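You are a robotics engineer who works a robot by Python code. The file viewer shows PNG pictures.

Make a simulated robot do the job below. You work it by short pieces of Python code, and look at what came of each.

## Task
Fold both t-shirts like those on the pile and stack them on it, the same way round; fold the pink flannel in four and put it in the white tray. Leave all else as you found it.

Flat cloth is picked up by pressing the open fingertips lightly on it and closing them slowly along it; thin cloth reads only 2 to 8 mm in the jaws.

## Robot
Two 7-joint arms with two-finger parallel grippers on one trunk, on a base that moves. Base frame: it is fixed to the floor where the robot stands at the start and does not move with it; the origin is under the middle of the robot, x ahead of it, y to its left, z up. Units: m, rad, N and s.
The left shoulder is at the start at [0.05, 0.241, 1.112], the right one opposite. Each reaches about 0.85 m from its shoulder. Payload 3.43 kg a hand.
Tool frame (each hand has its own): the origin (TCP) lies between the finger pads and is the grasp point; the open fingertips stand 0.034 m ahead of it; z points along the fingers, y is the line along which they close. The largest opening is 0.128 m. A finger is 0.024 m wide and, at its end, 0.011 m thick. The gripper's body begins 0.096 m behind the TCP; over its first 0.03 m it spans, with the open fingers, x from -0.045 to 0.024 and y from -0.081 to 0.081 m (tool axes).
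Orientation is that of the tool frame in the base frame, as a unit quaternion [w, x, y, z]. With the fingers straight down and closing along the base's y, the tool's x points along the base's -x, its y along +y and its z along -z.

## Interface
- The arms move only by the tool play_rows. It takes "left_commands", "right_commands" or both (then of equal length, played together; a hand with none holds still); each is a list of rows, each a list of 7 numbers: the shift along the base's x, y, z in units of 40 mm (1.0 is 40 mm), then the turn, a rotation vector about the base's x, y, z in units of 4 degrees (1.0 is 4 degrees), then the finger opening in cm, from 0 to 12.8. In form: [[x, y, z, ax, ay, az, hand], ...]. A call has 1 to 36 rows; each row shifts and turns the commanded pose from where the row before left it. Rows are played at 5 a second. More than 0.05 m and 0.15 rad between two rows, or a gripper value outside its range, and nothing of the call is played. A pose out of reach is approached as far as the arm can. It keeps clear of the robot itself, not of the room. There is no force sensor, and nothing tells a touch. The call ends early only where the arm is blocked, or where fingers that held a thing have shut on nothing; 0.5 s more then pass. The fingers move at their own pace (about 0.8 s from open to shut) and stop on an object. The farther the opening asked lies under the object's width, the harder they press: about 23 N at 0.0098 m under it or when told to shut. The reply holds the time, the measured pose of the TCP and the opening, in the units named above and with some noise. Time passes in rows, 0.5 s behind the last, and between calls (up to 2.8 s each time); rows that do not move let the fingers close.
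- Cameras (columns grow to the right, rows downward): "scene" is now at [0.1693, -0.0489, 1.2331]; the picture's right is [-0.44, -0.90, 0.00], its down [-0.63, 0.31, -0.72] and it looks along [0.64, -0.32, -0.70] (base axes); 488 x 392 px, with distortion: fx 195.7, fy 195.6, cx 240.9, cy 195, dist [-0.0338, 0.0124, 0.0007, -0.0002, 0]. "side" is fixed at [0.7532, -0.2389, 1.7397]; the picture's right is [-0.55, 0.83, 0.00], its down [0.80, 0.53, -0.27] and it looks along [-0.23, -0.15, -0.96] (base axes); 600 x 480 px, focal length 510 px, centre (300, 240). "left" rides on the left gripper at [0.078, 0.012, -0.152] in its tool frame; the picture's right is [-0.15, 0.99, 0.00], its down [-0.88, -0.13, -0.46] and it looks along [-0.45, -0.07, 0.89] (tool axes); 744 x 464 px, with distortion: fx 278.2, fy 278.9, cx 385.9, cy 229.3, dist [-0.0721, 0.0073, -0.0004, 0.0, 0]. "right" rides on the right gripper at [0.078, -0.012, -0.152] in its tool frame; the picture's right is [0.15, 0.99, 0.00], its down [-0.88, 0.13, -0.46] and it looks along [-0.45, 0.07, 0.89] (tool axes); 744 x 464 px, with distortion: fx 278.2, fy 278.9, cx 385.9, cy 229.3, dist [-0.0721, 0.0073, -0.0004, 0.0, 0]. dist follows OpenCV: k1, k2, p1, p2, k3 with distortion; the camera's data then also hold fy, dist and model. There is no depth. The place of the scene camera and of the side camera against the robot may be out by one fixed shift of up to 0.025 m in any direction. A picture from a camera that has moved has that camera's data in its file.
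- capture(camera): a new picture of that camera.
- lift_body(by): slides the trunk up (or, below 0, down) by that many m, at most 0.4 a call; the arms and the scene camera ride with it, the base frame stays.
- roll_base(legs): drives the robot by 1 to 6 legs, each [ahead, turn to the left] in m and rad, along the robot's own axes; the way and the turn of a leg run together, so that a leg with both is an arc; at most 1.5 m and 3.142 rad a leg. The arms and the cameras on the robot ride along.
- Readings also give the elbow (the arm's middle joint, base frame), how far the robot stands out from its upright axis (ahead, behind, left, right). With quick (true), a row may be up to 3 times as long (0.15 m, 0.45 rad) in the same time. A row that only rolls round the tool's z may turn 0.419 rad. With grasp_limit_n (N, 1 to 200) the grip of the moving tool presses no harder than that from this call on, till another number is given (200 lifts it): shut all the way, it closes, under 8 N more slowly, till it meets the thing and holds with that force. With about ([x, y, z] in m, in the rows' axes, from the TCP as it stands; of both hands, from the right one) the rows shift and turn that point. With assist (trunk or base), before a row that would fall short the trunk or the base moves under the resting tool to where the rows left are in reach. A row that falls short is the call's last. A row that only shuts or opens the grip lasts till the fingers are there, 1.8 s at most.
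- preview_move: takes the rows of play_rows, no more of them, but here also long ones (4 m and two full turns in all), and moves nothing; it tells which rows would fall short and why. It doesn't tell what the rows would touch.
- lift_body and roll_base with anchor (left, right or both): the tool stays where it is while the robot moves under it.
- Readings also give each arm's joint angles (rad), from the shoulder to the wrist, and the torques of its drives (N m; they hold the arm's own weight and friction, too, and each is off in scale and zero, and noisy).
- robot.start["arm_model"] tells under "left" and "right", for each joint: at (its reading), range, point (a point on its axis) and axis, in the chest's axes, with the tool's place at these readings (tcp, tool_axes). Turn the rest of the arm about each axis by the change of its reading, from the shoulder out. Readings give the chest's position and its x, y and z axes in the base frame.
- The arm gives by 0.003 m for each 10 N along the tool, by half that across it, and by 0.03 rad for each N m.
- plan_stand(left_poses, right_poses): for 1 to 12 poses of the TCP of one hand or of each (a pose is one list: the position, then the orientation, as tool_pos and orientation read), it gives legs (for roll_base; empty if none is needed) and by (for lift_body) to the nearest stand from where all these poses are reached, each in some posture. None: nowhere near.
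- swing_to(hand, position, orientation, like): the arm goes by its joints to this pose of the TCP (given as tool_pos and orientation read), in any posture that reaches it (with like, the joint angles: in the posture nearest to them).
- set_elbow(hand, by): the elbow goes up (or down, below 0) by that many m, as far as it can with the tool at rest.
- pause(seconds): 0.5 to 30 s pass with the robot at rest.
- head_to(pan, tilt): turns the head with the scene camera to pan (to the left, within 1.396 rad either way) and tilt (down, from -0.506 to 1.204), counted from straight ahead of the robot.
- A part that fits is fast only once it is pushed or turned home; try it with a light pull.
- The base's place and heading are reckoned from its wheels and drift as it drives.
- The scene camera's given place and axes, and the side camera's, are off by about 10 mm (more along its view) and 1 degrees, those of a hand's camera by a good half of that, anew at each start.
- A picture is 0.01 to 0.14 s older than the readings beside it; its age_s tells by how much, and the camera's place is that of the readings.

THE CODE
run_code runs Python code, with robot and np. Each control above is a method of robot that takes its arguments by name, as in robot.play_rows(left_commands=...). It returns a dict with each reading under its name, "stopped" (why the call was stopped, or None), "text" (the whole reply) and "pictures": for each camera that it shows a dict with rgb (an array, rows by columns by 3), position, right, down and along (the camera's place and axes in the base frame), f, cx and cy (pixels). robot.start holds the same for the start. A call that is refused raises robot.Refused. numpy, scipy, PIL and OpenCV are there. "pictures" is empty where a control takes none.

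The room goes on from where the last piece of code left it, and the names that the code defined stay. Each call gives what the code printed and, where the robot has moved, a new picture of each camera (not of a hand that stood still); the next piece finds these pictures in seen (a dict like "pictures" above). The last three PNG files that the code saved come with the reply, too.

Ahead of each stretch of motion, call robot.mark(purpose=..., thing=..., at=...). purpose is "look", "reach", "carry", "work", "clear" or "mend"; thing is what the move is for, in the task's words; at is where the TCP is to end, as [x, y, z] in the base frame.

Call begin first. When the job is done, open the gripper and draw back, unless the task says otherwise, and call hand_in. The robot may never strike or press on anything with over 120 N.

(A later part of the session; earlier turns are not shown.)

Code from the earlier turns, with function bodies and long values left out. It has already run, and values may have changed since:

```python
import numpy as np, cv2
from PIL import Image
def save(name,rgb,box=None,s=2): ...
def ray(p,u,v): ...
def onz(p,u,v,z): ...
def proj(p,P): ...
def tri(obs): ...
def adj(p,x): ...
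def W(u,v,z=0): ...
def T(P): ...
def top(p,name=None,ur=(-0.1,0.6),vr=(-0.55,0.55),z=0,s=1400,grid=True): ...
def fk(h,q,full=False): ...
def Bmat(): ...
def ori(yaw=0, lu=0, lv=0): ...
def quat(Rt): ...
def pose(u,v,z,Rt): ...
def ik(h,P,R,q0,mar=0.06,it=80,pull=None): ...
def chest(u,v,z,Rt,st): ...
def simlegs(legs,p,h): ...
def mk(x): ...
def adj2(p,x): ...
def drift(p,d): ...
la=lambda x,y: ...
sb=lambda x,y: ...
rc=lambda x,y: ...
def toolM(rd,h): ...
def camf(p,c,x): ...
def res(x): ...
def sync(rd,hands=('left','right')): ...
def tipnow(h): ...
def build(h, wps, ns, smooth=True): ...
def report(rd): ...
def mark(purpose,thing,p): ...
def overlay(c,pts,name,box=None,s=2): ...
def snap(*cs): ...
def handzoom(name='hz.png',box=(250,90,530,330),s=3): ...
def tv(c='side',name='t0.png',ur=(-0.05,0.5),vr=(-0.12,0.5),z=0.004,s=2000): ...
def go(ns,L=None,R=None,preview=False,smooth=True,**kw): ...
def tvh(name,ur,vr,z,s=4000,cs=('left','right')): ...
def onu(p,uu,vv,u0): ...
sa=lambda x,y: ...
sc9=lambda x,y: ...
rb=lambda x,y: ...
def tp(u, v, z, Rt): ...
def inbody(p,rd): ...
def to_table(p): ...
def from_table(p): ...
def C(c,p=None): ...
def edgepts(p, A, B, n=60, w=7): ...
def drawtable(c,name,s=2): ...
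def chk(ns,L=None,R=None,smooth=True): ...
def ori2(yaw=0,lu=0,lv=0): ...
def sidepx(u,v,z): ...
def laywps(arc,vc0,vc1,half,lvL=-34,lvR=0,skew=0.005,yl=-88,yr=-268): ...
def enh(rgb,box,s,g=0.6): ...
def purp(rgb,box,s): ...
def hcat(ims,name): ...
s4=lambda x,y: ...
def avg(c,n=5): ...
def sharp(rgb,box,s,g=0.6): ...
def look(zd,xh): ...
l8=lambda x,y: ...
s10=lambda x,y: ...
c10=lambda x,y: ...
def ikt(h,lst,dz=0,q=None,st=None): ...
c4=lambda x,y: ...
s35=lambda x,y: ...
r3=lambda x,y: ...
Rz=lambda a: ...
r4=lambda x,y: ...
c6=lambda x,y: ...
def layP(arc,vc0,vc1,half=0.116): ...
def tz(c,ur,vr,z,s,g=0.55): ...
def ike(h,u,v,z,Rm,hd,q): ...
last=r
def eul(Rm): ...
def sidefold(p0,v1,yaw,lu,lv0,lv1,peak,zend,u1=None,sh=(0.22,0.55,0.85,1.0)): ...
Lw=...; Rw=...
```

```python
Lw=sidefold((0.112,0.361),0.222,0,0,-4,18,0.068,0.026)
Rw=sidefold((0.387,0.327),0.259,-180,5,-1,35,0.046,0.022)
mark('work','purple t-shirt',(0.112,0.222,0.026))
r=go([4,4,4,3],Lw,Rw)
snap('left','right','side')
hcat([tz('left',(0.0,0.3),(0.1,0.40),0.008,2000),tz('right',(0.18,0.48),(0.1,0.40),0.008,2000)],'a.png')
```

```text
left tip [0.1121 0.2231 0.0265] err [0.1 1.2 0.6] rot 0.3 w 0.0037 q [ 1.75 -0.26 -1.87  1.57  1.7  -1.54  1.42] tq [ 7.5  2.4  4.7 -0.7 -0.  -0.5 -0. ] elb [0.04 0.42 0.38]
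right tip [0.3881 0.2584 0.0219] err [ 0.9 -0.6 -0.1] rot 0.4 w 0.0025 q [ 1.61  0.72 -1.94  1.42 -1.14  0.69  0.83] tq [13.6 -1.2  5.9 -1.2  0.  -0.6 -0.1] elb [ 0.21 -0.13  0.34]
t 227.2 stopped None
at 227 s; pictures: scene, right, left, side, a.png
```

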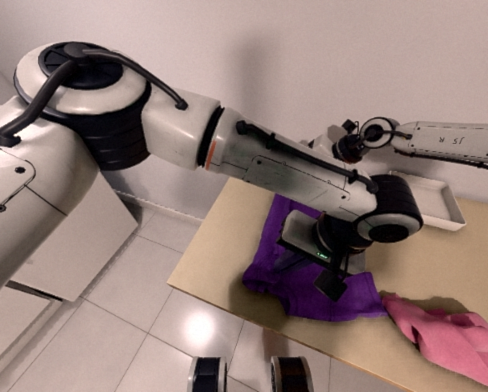

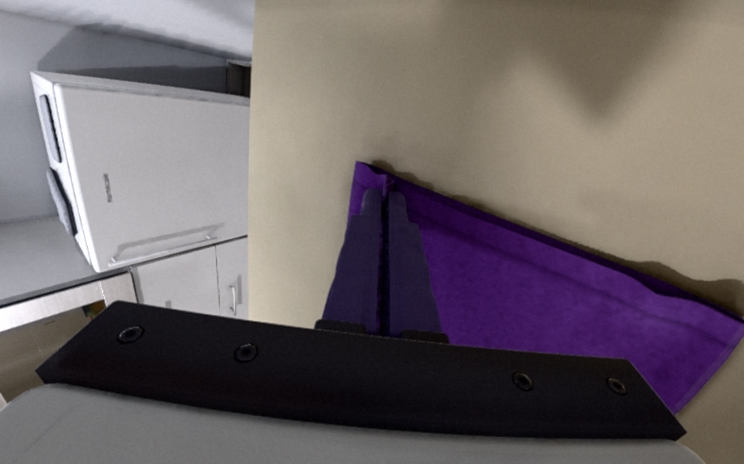

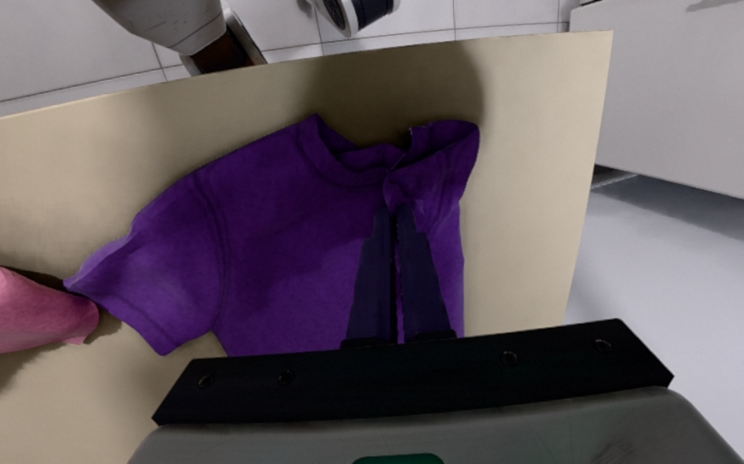

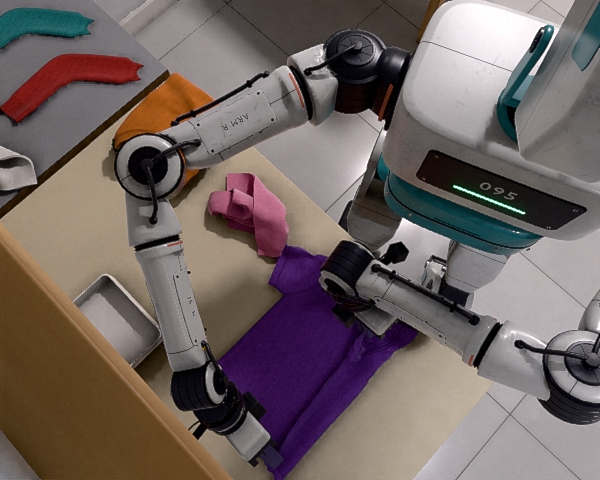

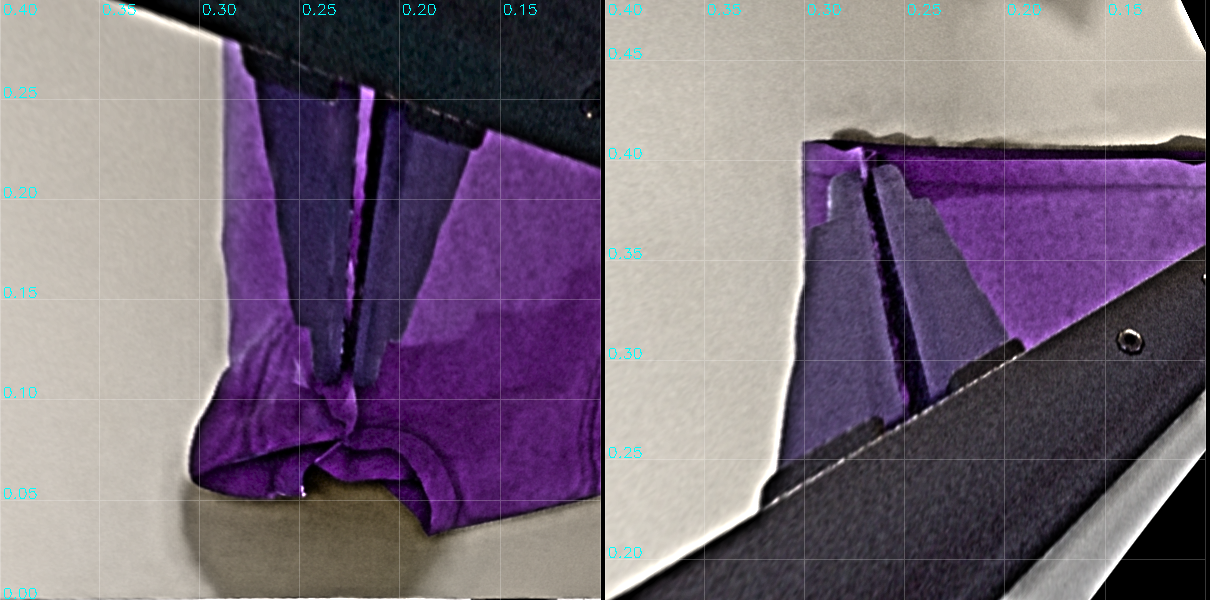

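```python
Lw=[([0.112,0.218,0.026],None,0.03),([0.114,0.195,0.024],ori2(0,0,8),0.034),([0.118,0.165,0.025],ori2(0,0,-2),0.034),([0.135,0.185,0.09],ori2(0,3,-4),0.034)]
Rw=[([0.387,0.256,0.024],ori2(-180,5,30),0.03),([0.387,0.232,0.020],ori2(-180,5,18),0.034),([0.387,0.205,0.020],ori2(-180,5,10),0.034),([0.37,0.16,0.085],ori2(-180,5,8),0.034)]
print(chk([3,3,3,4],Lw,Rw))
mark('clear','purple t-shirt',(0.135,0.185,0.09))
r=go([3,3,3,4],Lw,Rw)
snap('left','right','side')
hcat([tz('left',(0.0,0.45),(0.0,0.40),0.008,1500),tz('right',(0.0,0.45),(0.0,0.40),0.008,1500)],'a.png')
```

```text
every row is in reach
left tip [0.135  0.1859 0.0903] err [0.  0.8 0.3] rot 0.2 w 0.035 q [ 1.78 -0.02 -1.68  1.7   1.73 -1.36  1.34] tq [ 8.3  2.   6.1 -0.6 -0.1  0.   0.1] elb [0.03 0.49 0.4 ]
right tip [0.3704 0.1589 0.085 ] err [ 0.3 -1.3 -0. ] rot 0.4 w 0.0341 q [ 1.96  0.69 -2.11  1.54 -1.26  1.14  1.1 ] tq [12.7 -2.8  5.5 -2.7  0.  -0.1 -0.1] elb [ 0.2  -0.13  0.42]
t 230.2 stopped None
at 230 s; pictures: scene, right, left, side, a.png
```

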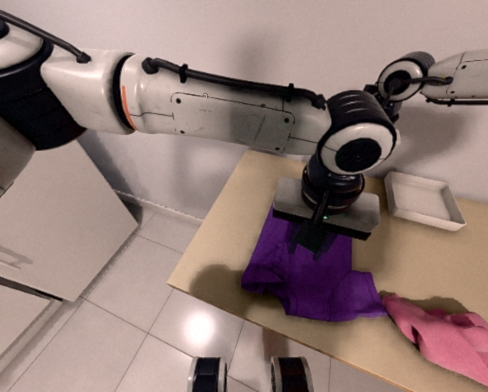

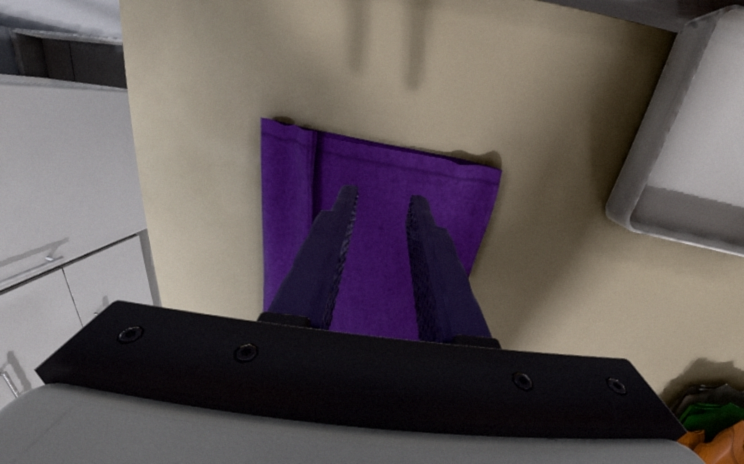

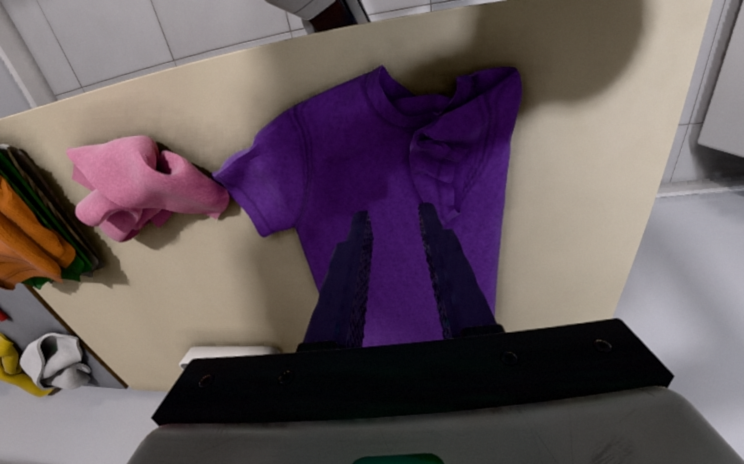

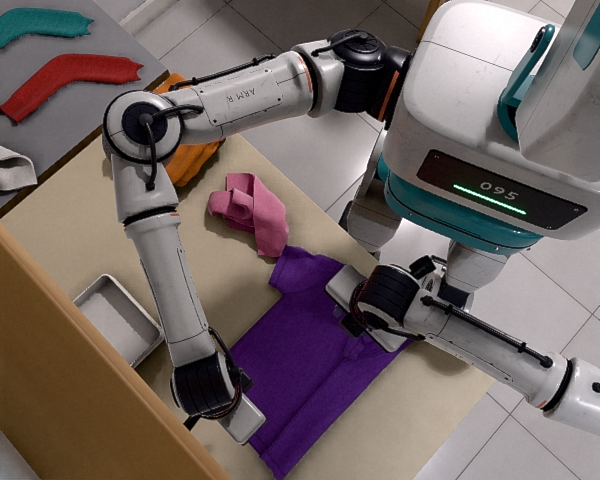

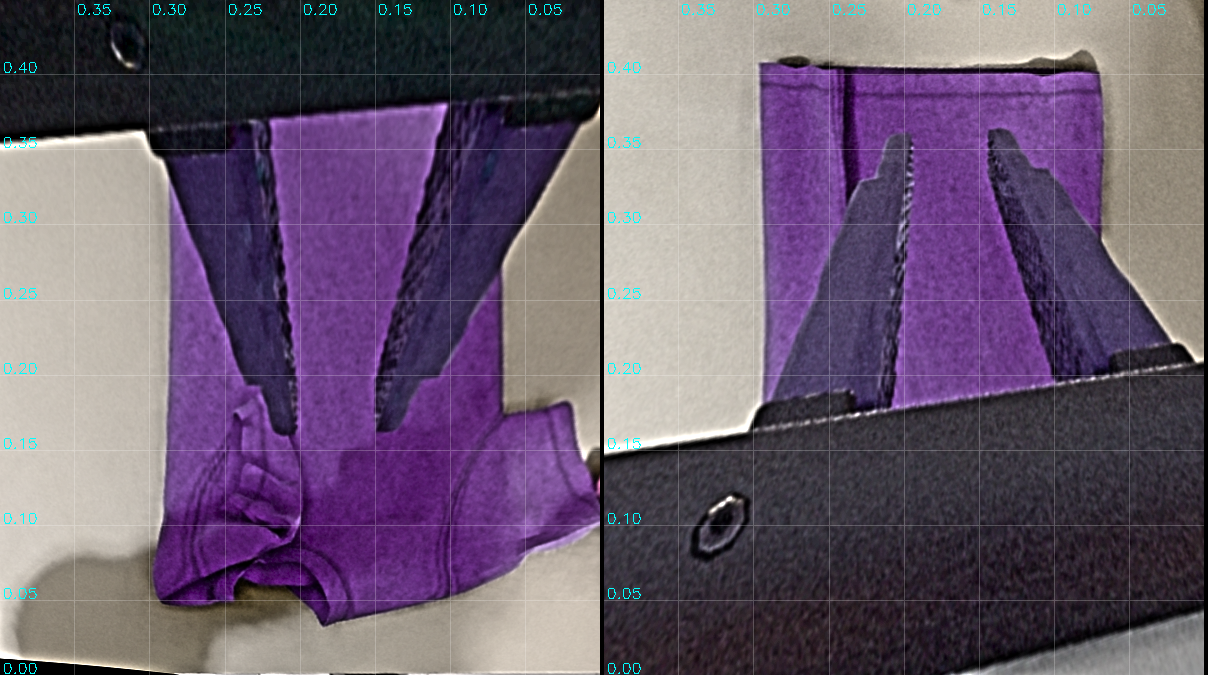

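```python
for c in ['scene','side','left']: avg(c,6)
hcat([sharp(seen['left']['rgb'],(360,50,540,250),4),sharp(seen['scene']['rgb'],(230,220,320,320),7)],'a.png')
hcat([tz('side',(0.1,0.3),(0.14,0.32),0.012,3500),tz('left',(0.02,0.22),(0.14,0.32),0.018,3500)],'b.png')
```

```text
at 230 s; pictures: a.png, b.png
```

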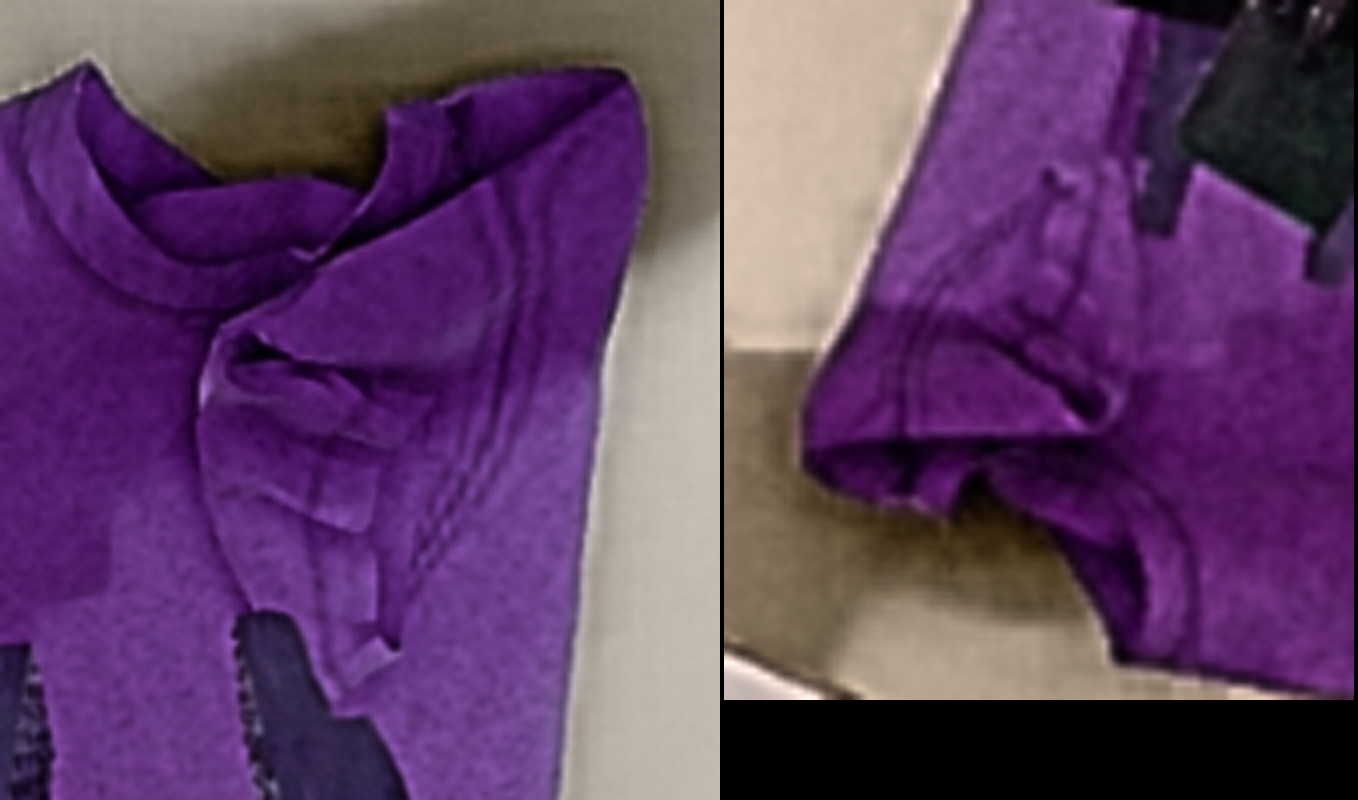

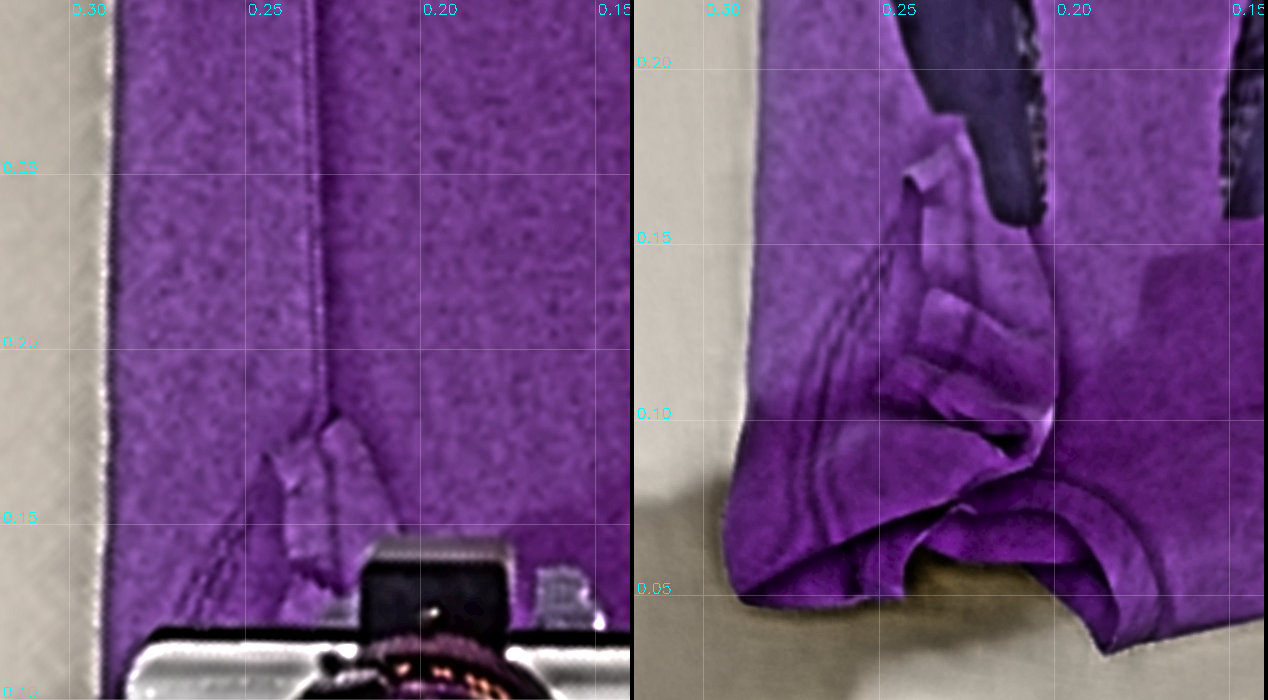

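```python
import os
print([f for f in os.listdir('.') if f.endswith('.png')][:60])
def haspic(x):
    return isinstance(x,dict) and ('rgb' in x or 'pictures' in x and x['pictures'] or any(isinstance(v,dict) and 'rgb' in v for v in x.values()))
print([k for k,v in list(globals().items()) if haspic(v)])
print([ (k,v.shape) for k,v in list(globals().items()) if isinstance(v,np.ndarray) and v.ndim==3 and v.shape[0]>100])
def tzp(p,ur,vr,z,s,g=0.55):
    im=top(p,None,ur,vr,z,s,grid=False); a=im.astype(np.float32); y=a.mean(2); b=cv2.GaussianBlur(y,(0,0),s/250.); hp=(y-b)/(b+5)
    im=np.clip(255*(a/255)**g*(1+1.5*hp[...,None]),0,255).astype(np.uint8); ov=im.copy()
    for u in np.arange(np.ceil(ur[0]*20)/20,ur[1],0.05):
        y=int((ur[1]-u)*s); cv2.line(ov,(0,y),(im.shape[1],y),(255,255,255),1)
        for k in (im,ov): cv2.putText(k,'%.2f'%u,(2,y-2),0,0.5,(0,255,255),1)
    for v in np.arange(np.ceil(vr[0]*20)/20,vr[1],0.05):
        xx=int((vr[1]-v)*s); cv2.line(ov,(xx,0),(xx,im.shape[0]),(255,255,255),1)
        for k in (im,ov): cv2.putText(k,'%.2f'%v,(xx+2,14),0,0.5,(0,255,255),1)
    return cv2.addWeighted(im,0.78,ov,0.22,0)
p0=C('side',robot.start['pictures']['side'])
hcat([tzp(p0,(0.0,0.25),(-0.43,-0.21),0.03,3000),tzp(p0,(-0.02,0.5),(-0.25,0.45),0.006,1400)],'a.png')
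```

```text
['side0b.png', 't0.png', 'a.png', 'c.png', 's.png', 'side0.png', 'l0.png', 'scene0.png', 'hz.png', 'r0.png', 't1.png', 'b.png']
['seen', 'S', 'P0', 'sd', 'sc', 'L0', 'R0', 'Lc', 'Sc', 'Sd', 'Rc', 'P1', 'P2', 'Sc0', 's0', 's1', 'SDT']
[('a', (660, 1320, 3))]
at 230 s; pictures: a.png
```

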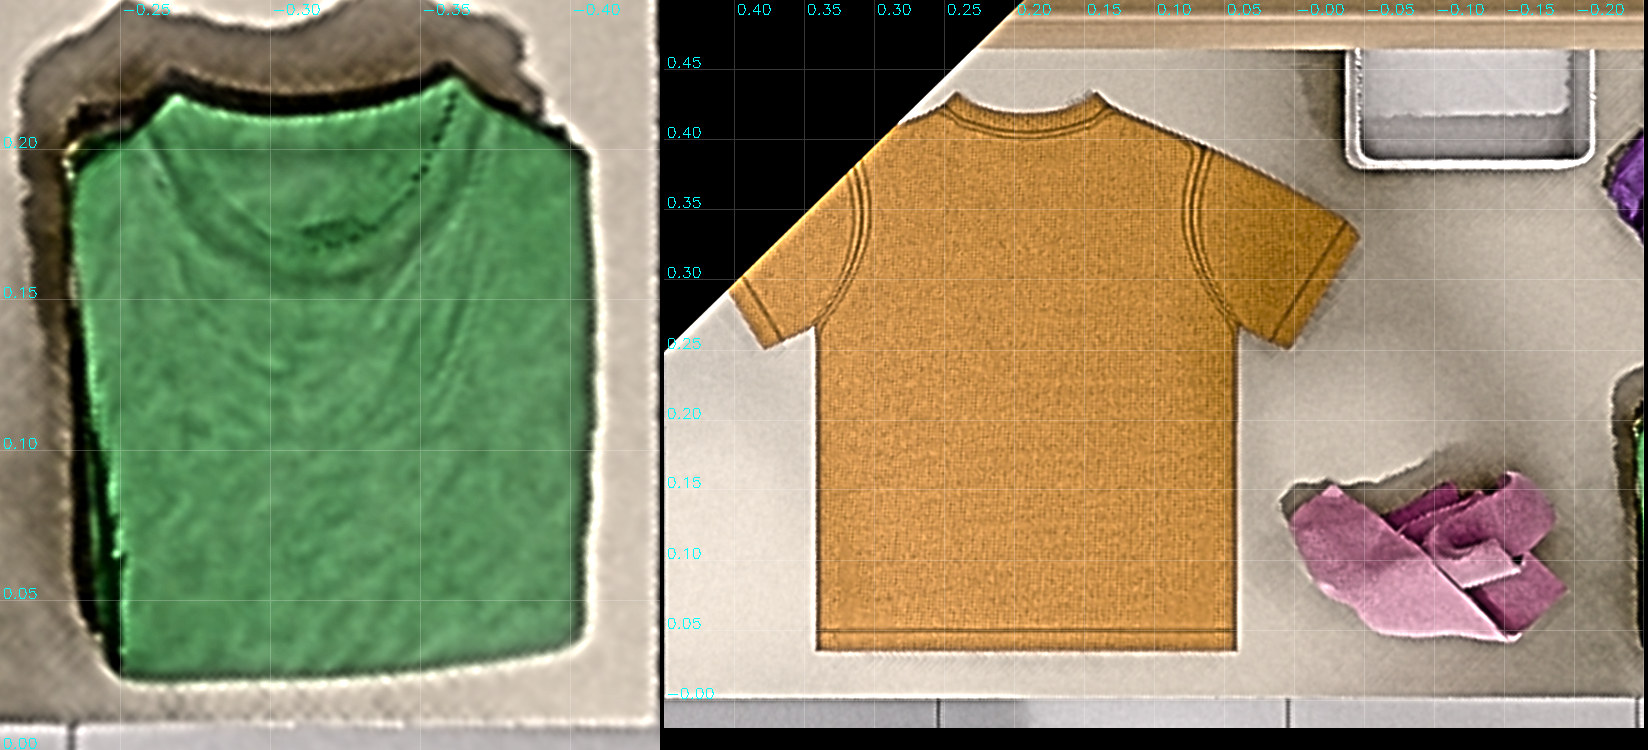

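```python
avg('left',16); avg('scene',16)
def clahe(rgb,box,s,cl=4.0):
    a=np.asarray(rgb).astype(np.float32)[box[1]:box[3],box[0]:box[2]]
    y=(a[...,0]+a[...,2])/2; y=cv2.resize(y,None,fx=s,fy=s,interpolation=cv2.INTER_LANCZOS4)
    l=np.log(np.clip(y,3,255)); hp=l-cv2.GaussianBlur(l,(0,0),2.5*s)
    m=np.clip((l-np.log(25))/(np.log(130)-np.log(25)),0,1)
    return np.repeat(np.clip(255*(0.15+0.7*m+2.2*hp),0,255).astype(np.uint8)[...,None],3,2)
Image.fromarray(clahe(seen['left']['rgb'],(345,55,485,145),10)).save('a.png')
Image.fromarray(clahe(seen['scene']['rgb'],(240,265,310,325),14)).save('b.png')
```

```text
at 230 s; pictures: a.png, b.png
```

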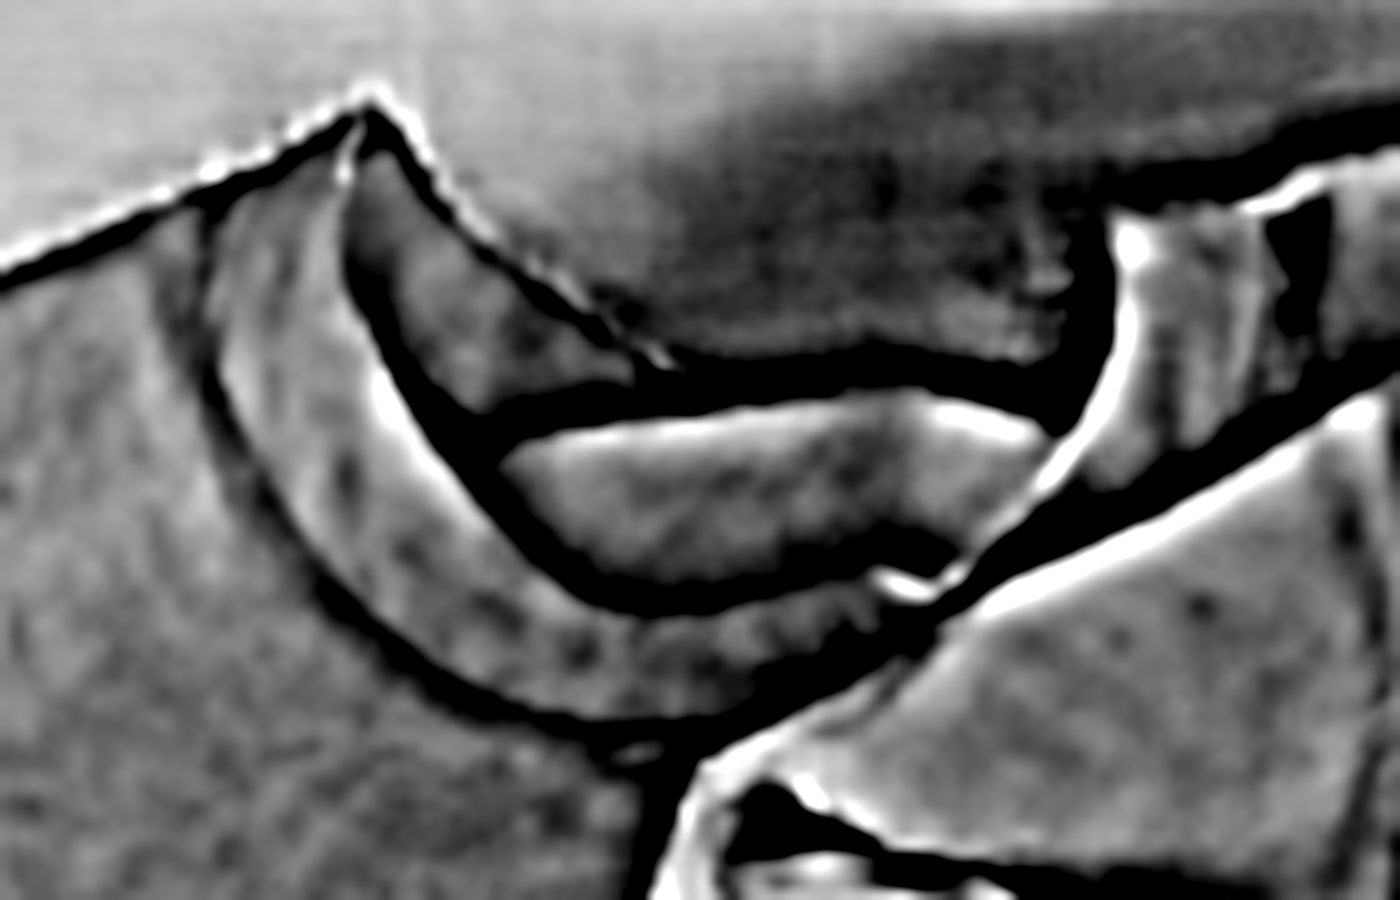

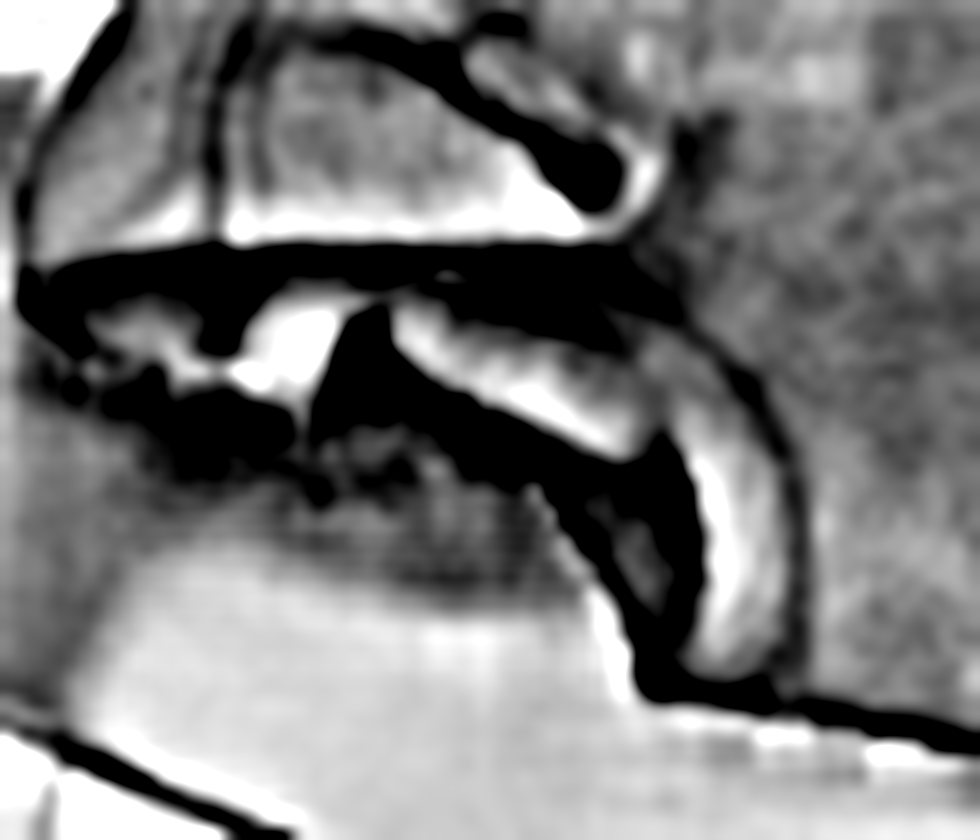

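```python
b=T(last['chest position']); zc=last['chest position'][2]
qR=np.array(last['right_joint angles']); qL=np.array(last['left_joint angles'])
def e_(h,u,v,z,Rm,hd): return float(ike(h,u,v,z,Rm,hd,qL if h=='left' else qR)[0])
for hd in (-5,0,5,10,15,20):
    print('hd',hd)
    print('  L pinch',[(lu,e_('left',0.388,0.128,0.003,ori2(0,lu,0),hd)) for lu in (5,10,15,20,25)])
    print('  L top',[((lu,lv),e_('left',0.39,0.02,0.30,ori2(0,lu,lv),hd)) for lu in (10,25) for lv in (-30,-45,-60)])
    print('  L end',[((lu,lv),e_('left',0.39,0.30,0.015,ori2(0,lu,lv),hd)) for lu in (0,10,20) for lv in (-30,0)])
    print('  R end',[((lu,lv),e_('right',0.056,0.30,0.015,ori2(-180,lu,lv),hd)) for lu in (-15,0) for lv in (0,10,20,30,40)])
```

```text
hd -5
  L pinch [(5, 0.0), (10, 0.0), (15, 0.0), (20, 0.0), (25, 0.0)]
  L top [((10, -30), 0.0), ((10, -45), 0.0), ((10, -60), 0.0), ((25, -30), 0.0), ((25, -45), 0.0), ((25, -60), 0.0)]
  L end [((0, -30), 0.0), ((0, 0), 0.0), ((10, -30), 0.0), ((10, 0), 0.0), ((20, -30), 0.0), ((20, 0), 0.0)]
  R end [((-15, 0), 0.0), ((-15, 10), 0.0), ((-15, 20), 0.0), ((-15, 30), 0.0), ((-15, 40), 0.0), ((0, 0), 0.0), ((0, 10), 0.0), ((0, 20), 0.0), ((0, 30), 0.0), ((0, 40), 0.0)]
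hd 0
  L pinch [(5, 0.0), (10, 0.0), (15, 0.0), (20, 0.0), (25, 0.0)]
  L top [((10, -30), 0.0), ((10, -45), 0.0), ((10, -60), 0.0), ((25, -30), 0.0), ((25, -45), 0.0), ((25, -60), 0.0)]
  L end [((0, -30), 0.0), ((0, 0), 0.0), ((10, -30), 0.0), ((10, 0), 0.0), ((20, -30), 0.0), ((20, 0), 0.0)]
  R end [((-15, 0), 0.0), ((-15, 10), 0.0), ((-15, 20), 0.0), ((-15, 30), 0.0), ((-15, 40), 0.0), ((0, 0), 0.0), ((0, 10), 0.0), ((0, 20), 0.0), ((0, 30), 0.0), ((0, 40), 0.0)]
hd 5
  L pinch [(5, 0.016), (10, 0.001), (15, 0.0), (20, 0.0), (25, 0.0)]
  L top [((10, -30), 0.015), ((10, -45), 0.0), ((10, -60), 0.0), ((25, -30), 0.0), ((25, -45), 0.0), ((25, -60), 0.0)]
  L end [((0, -30), 0.0), ((0, 0), 0.0), ((10, -30), 0.0), ((10, 0), 0.0), ((20, -30), 0.0), ((20, 0), 0.0)]
  R end [((-15, 0), 0.0), ((-15, 10), 0.0), ((-15, 20), 0.0), ((-15, 30), 0.0), ((-15, 40), 0.0), ((0, 0), 0.0), ((0, 10), 0.0), ((0, 20), 0.0), ((0, 30), 0.0), ((0, 40), 0.0)]
hd 10
  L pinch [(5, 0.037), (10, 0.023), (15, 0.009), (20, 0.0), (25, 0.0)]
  L top [((10, -30), 0.034), ((10, -45), 0.01), ((10, -60), 0.0), ((25, -30), 0.0), ((25, -45), 0.0), ((25, -60), 0.0)]
  L end [((0, -30), 0.0), ((0, 0), 0.003), ((10, -30), 0.0), ((10, 0), 0.0), ((20, -30), 0.0), ((20, 0), 0.0)]
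  R end [((-15, 0), 0.0), ((-15, 10), 0.0), ((-15, 20), 0.0), ((-15, 30), 0.0), ((-15, 40), 0.0), ((0, 0), 0.0), ((0, 10), 0.0), ((0, 20), 0.0), ((0, 30), 0.0), ((0, 40), 0.0)]
hd 15
  L pinch [(5, 0.063), (10, 0.049), (15, 0.033), (20, 0.021), (25, 0.01)]
  L top [((10, -30), 0.055), ((10, -45), 0.03), ((10, -60), 0.016), ((25, -30), 0.016), ((25, -45), 0.0), ((25, -60), 0.0)]
  L end [((0, -30), 0.038), ((0, 0), 0.02), ((10, -30), 0.0), ((10, 0), 0.0), ((20, -30), 0.0), ((20, 0), 0.0)]
  R end [((-15, 0), 0.0), ((-15, 10), 0.0), ((-15, 20), 0.0), ((-15, 30), 0.0), ((-15, 40), 0.0), ((0, 0), 0.0), ((0, 10), 0.0), ((0, 20), 0.0), ((0, 30), 0.0), ((0, 40), 0.0)]
hd 20
  L pinch [(5, 0.089), (10, 0.077), (15, 0.066), (20, 0.053), (25, 0.044)]
  L top [((10, -30), 0.079), ((10, -45), 0.052), ((10, -60), 0.037), ((25, -30), 0.042), ((25, -45), 0.018), ((25, -60), 0.012)]
  L end [((0, -30), 0.035), ((0, 0), 0.038), ((10, -30), 0.002), ((10, 0), 0.003), ((20, -30), 0.0), ((20, 0), 0.0)]
  R end [((-15, 0), 0.0), ((-15, 10), 0.0), ((-15, 20), 0.0), ((-15, 30), 0.0), ((-15, 40), 0.0), ((0, 0), 0.0), ((0, 10), 0.0), ((0, 20), 0.0), ((0, 30), 0.0), ((0, 40), 0.0)]
at 230 s; pictures: none, as the robot has not moved
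```

```python
mark('mend','purple t-shirt',(0.056,0.128,0.004))
r=robot.roll_base(legs=[[0,-0.362]]); last=r; sync(r); print(r['stopped'],r['robot x, y, heading'])
print(tipnow('left')[0],tipnow('right')[0],eul(tipnow('left')[1]),eul(tipnow('right')[1]))
Lw=[([0.20,0.17,0.085],ori2(-8,5,-4),0.034),([0.32,0.17,0.07],ori2(0,6,-3),0.034),([0.388,0.128,0.04],ori2(0,6,0),0.034)]
Rw=[([0.22,-0.06,0.105],ori2(-188,4,8),0.034),([0.10,0.02,0.10],ori2(-180,0,5),0.034),([0.058,0.128,0.045],ori2(-180,0,0),0.034)]
print(chk([5,5,6],Lw,Rw))
r=go([5,5,6],Lw,Rw)
snap('left','right','side')
hcat([tz('right',(0.0,0.2),(-0.02,0.32),0.006,2400),tz('left',(0.28,0.48),(0.02,0.32),0.006,2400)],'a.png')
```

```text
None [0.2773, -0.1748, -0.19]
[0.12038065 0.05682097 0.09063275] [ 0.33152739 -0.05055565  0.08477753] (np.float64(-21.2), np.float64(1.3), np.float64(-4.8)) (np.float64(158.8), np.float64(7.6), np.float64(5.8))
every row is in reach
left tip [0.3877 0.128  0.0403] err [-0.2  0.2  0.3] rot 0.4 w 0.035 q [ 1.57 -0.22 -1.75  0.53  1.66 -1.4   0.74] tq [11.7  1.2  2.  -0.4 -0.3 -0.   0.1] elb [0.13 0.32 0.33]
right tip [0.0584 0.1281 0.0446] err [ 0.5  0.1 -0.4] rot 0.1 w 0.0341 q [ 2.02  0.22 -2.02  2.21 -1.38  1.05  1.84] tq [ 9.1  1.2  3.9 -1.4 -0.2 -0.1 -0. ] elb [ 0.11 -0.13  0.46]
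t 235.6 stopped None
at 236 s; pictures: scene, right, left, side, a.png
```

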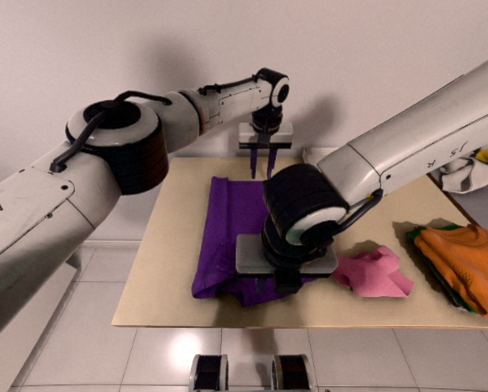

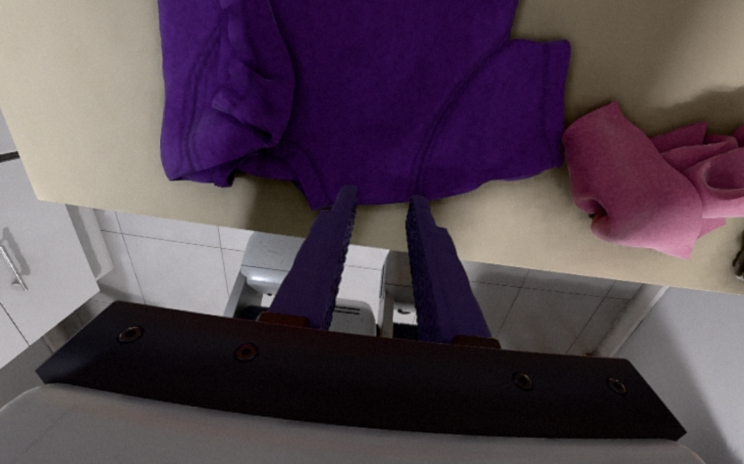

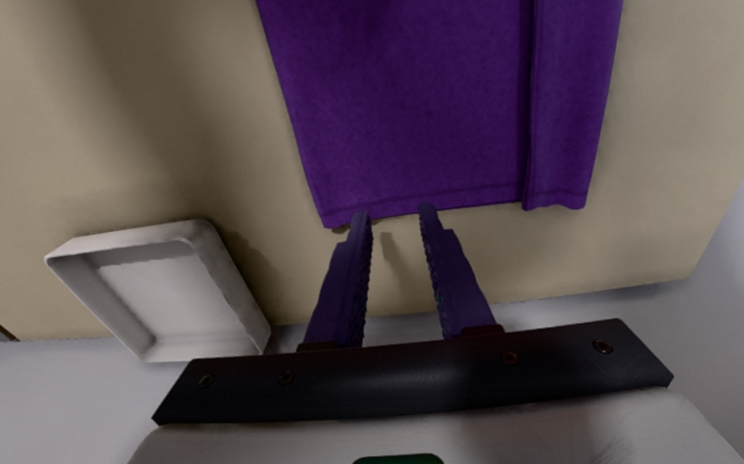

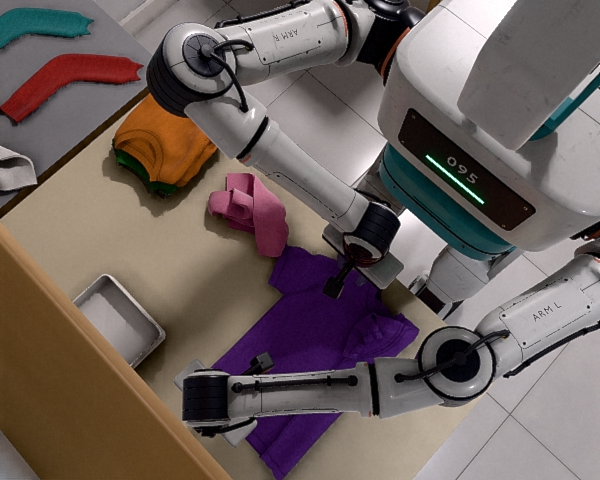

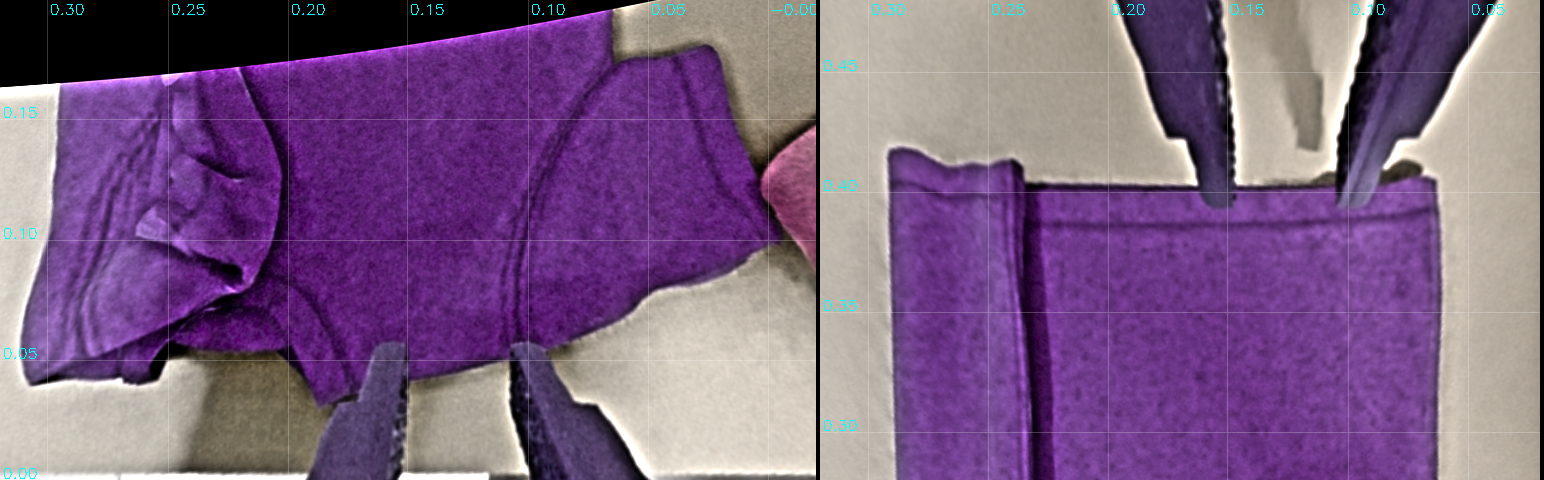

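```python
def pair(seq,uL=0.390,uR=0.054):
    Lw=[([uL,v,z],ori2(0,luL,lvL)) for v,z,luL,lvL,luR,lvR in seq]
    Rw=[([uR,v,z],ori2(-180,luR,lvR)) for v,z,luL,lvL,luR,lvR in seq]
    return Lw,Rw
for lvRe in (0,10,20,30):
  seq=[(0.135,0.07,6,-5,0,0),(0.11,0.19,8,-22,0,0),(0.05,0.295,10,-40,0,5),(0.01,0.30,10,-45,0,8),(0.05,0.26,10,-40,0,8),(0.16,0.18,8,-38,0,lvRe*0.6),(0.26,0.075,5,-40,0,lvRe),(0.298,0.018,3,-45,0,lvRe)]
  Lw,Rw=pair(seq)
  print(lvRe,chk([3,4,4,3,3,5,5,4],Lw,Rw))
```

```text
0 every row is in reach
10 every row is in reach
20 every row is in reach
30 every row is in reach
at 236 s; pictures: scene, side
```

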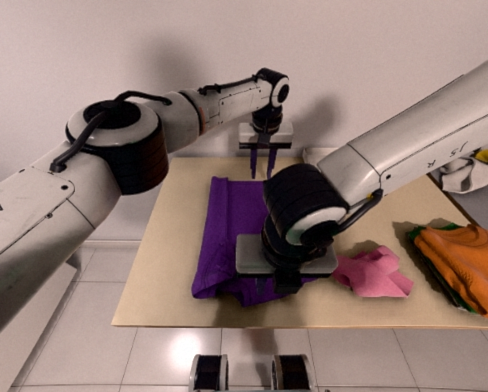

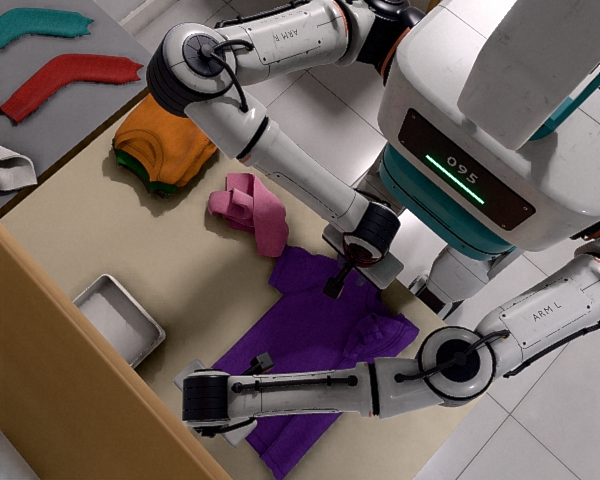

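```python
Lw=[([0.388,0.127,0.012],ori2(0,5,0),0.036),([0.388,0.127,0.0036],None,0.036),([0.388,0.127,0.0032],None,0.007),(None,None,0.0)]
Rw=[([0.057,0.139,0.016],ori2(-180,0,0),0.036),([0.057,0.139,0.0034],None,0.036),([0.057,0.139,0.003],None,0.007),(None,None,0.0)]
r=go([3,3,8,2],Lw,Rw,smooth=False)
avg('left',3);avg('right',3)
hcat([sharp(seen['left']['rgb'],(320,150,470,270),5),sharp(seen['right']['rgb'],(310,130,460,250),5)],'a.png')
```

```text
left tip [0.3882 0.1263 0.0067] err [ 0.1 -0.7  3.5] rot 0.2 w 0.004 q [ 1.5  -0.3  -1.75  0.37  1.63 -1.38  0.67] tq [ 9.6  0.4  0.7 -0.8  0.  -0.2  0.1] elb [0.12 0.29 0.31]
right tip [0.0573 0.1396 0.006 ] err [0.1 0.5 3. ] rot 0.4 w 0.0034 q [ 1.94  0.14 -2.08  2.17 -1.5   1.    1.91] tq [ 7.8  0.3  2.3 -0.5 -0.1  0.  -0.1] elb [ 0.12 -0.11  0.44]
t 242.2 stopped None
at 242 s; pictures: scene, right, left, side, a.png
```

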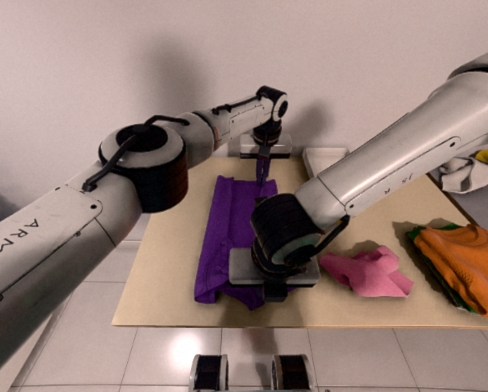

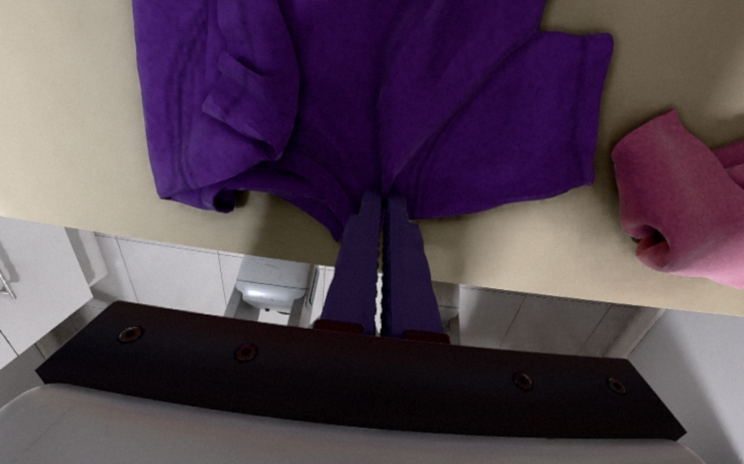

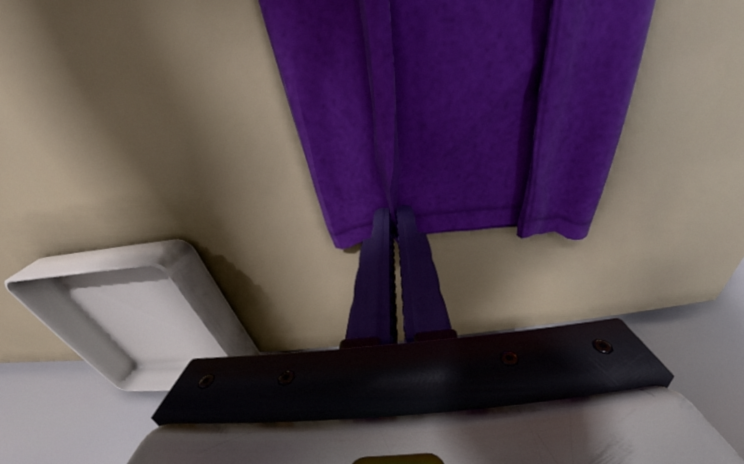

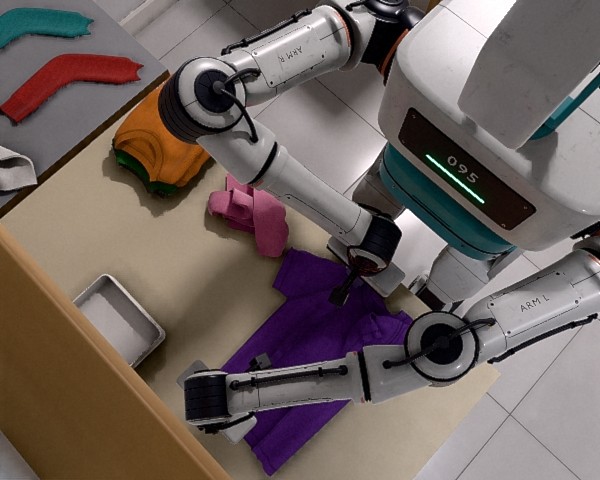

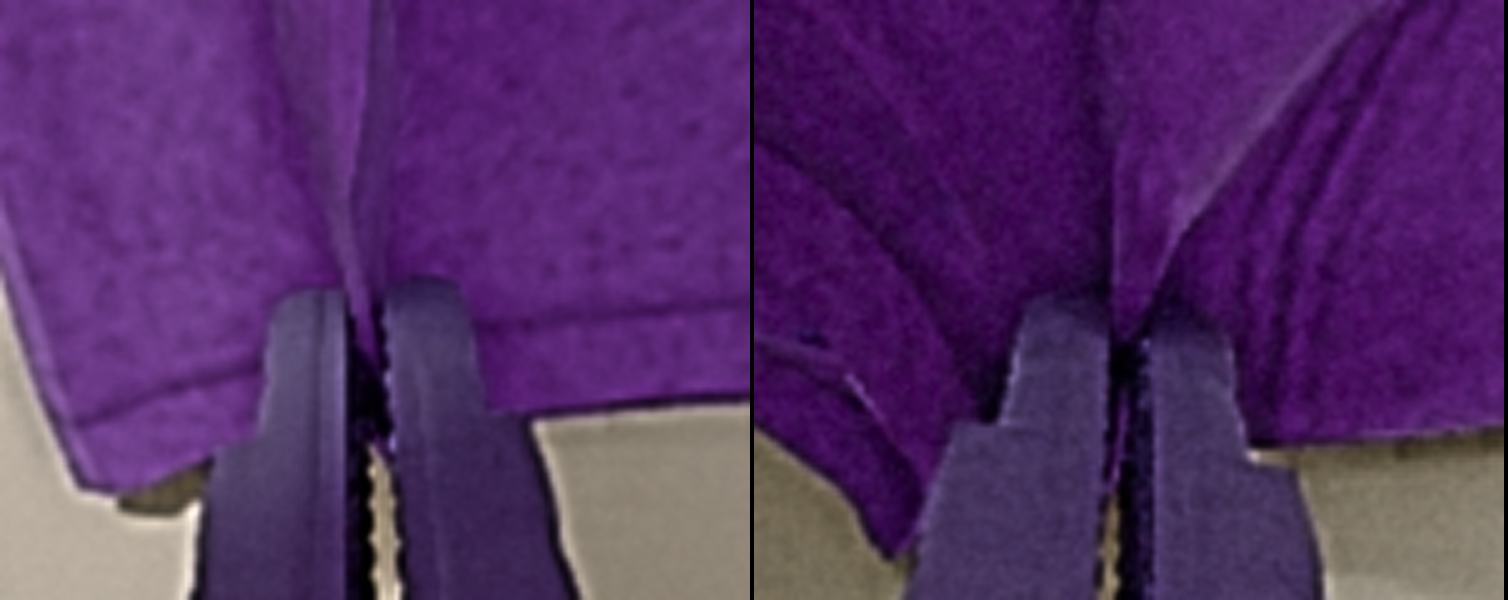

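```python
seq=[(0.140,0.06,6,-5,0,0),(0.135,0.16,8,-20,0,0),(0.11,0.26,10,-33,0,3),(0.075,0.325,10,-40,0,5)]
Lw,Rw=pair(seq,0.391,0.053)
mark('mend','purple t-shirt',(0.053,0.075,0.325))
r=go([4,4,4,4],Lw,Rw)
```

```text
left tip [0.3907 0.0744 0.3263] err [-0.3 -0.5  1.3] rot 0.2 w 0.0037 q [ 1.83  0.08 -1.32  0.74  1.98 -1.37  0.66] tq [11.2  1.3  3.9 -0.1  0.7  0.7  0. ] elb [0.13 0.41 0.42]
right tip [0.0531 0.0748 0.3259] err [ 0.2 -0.3  0.9] rot 0.2 w 0.0034 q [ 2.39  0.6  -1.52  1.98 -0.73  1.65  1.48] tq [ 7.3 -1.6  3.6 -5.  -0.1  0.  -0.1] elb [ 0.01 -0.24  0.53]
t 245.9 stopped None
at 246 s; pictures: scene, right, left, side
```

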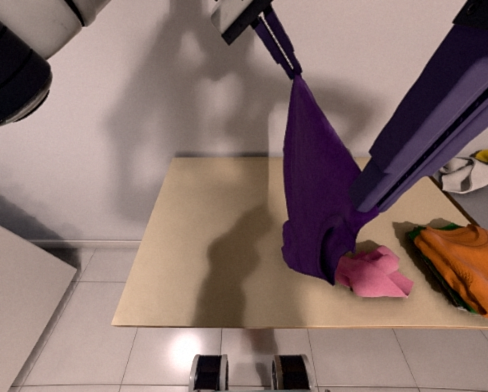

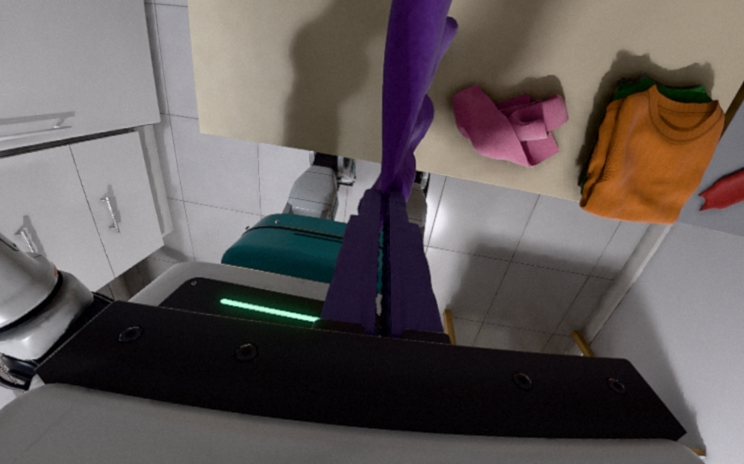

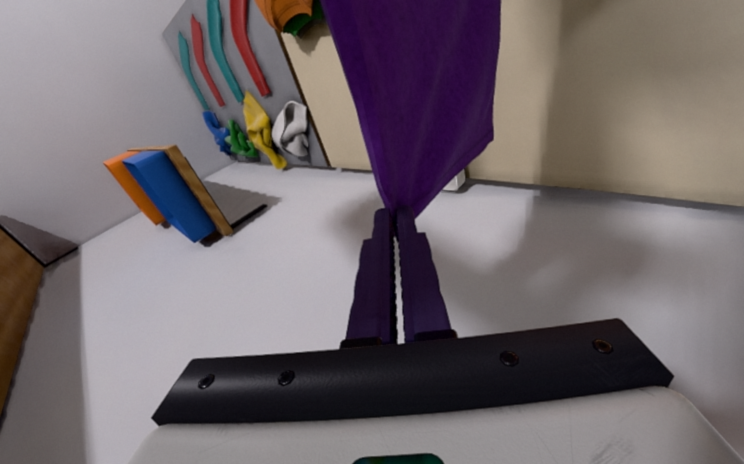

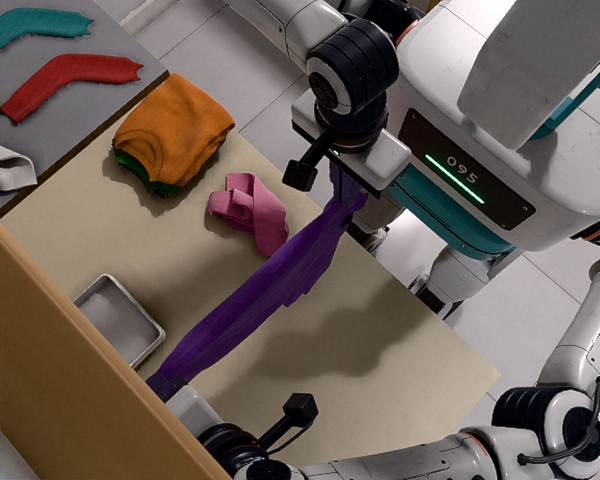

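```python
for c in ['scene','side']: avg(c,8)
hcat([sharp(seen['scene']['rgb'],(265,130,395,300),5.5),sharp(seen['side']['rgb'],(220,170,380,340),5.5)],'a.png')
```

```text
at 248 s; pictures: a.png
```

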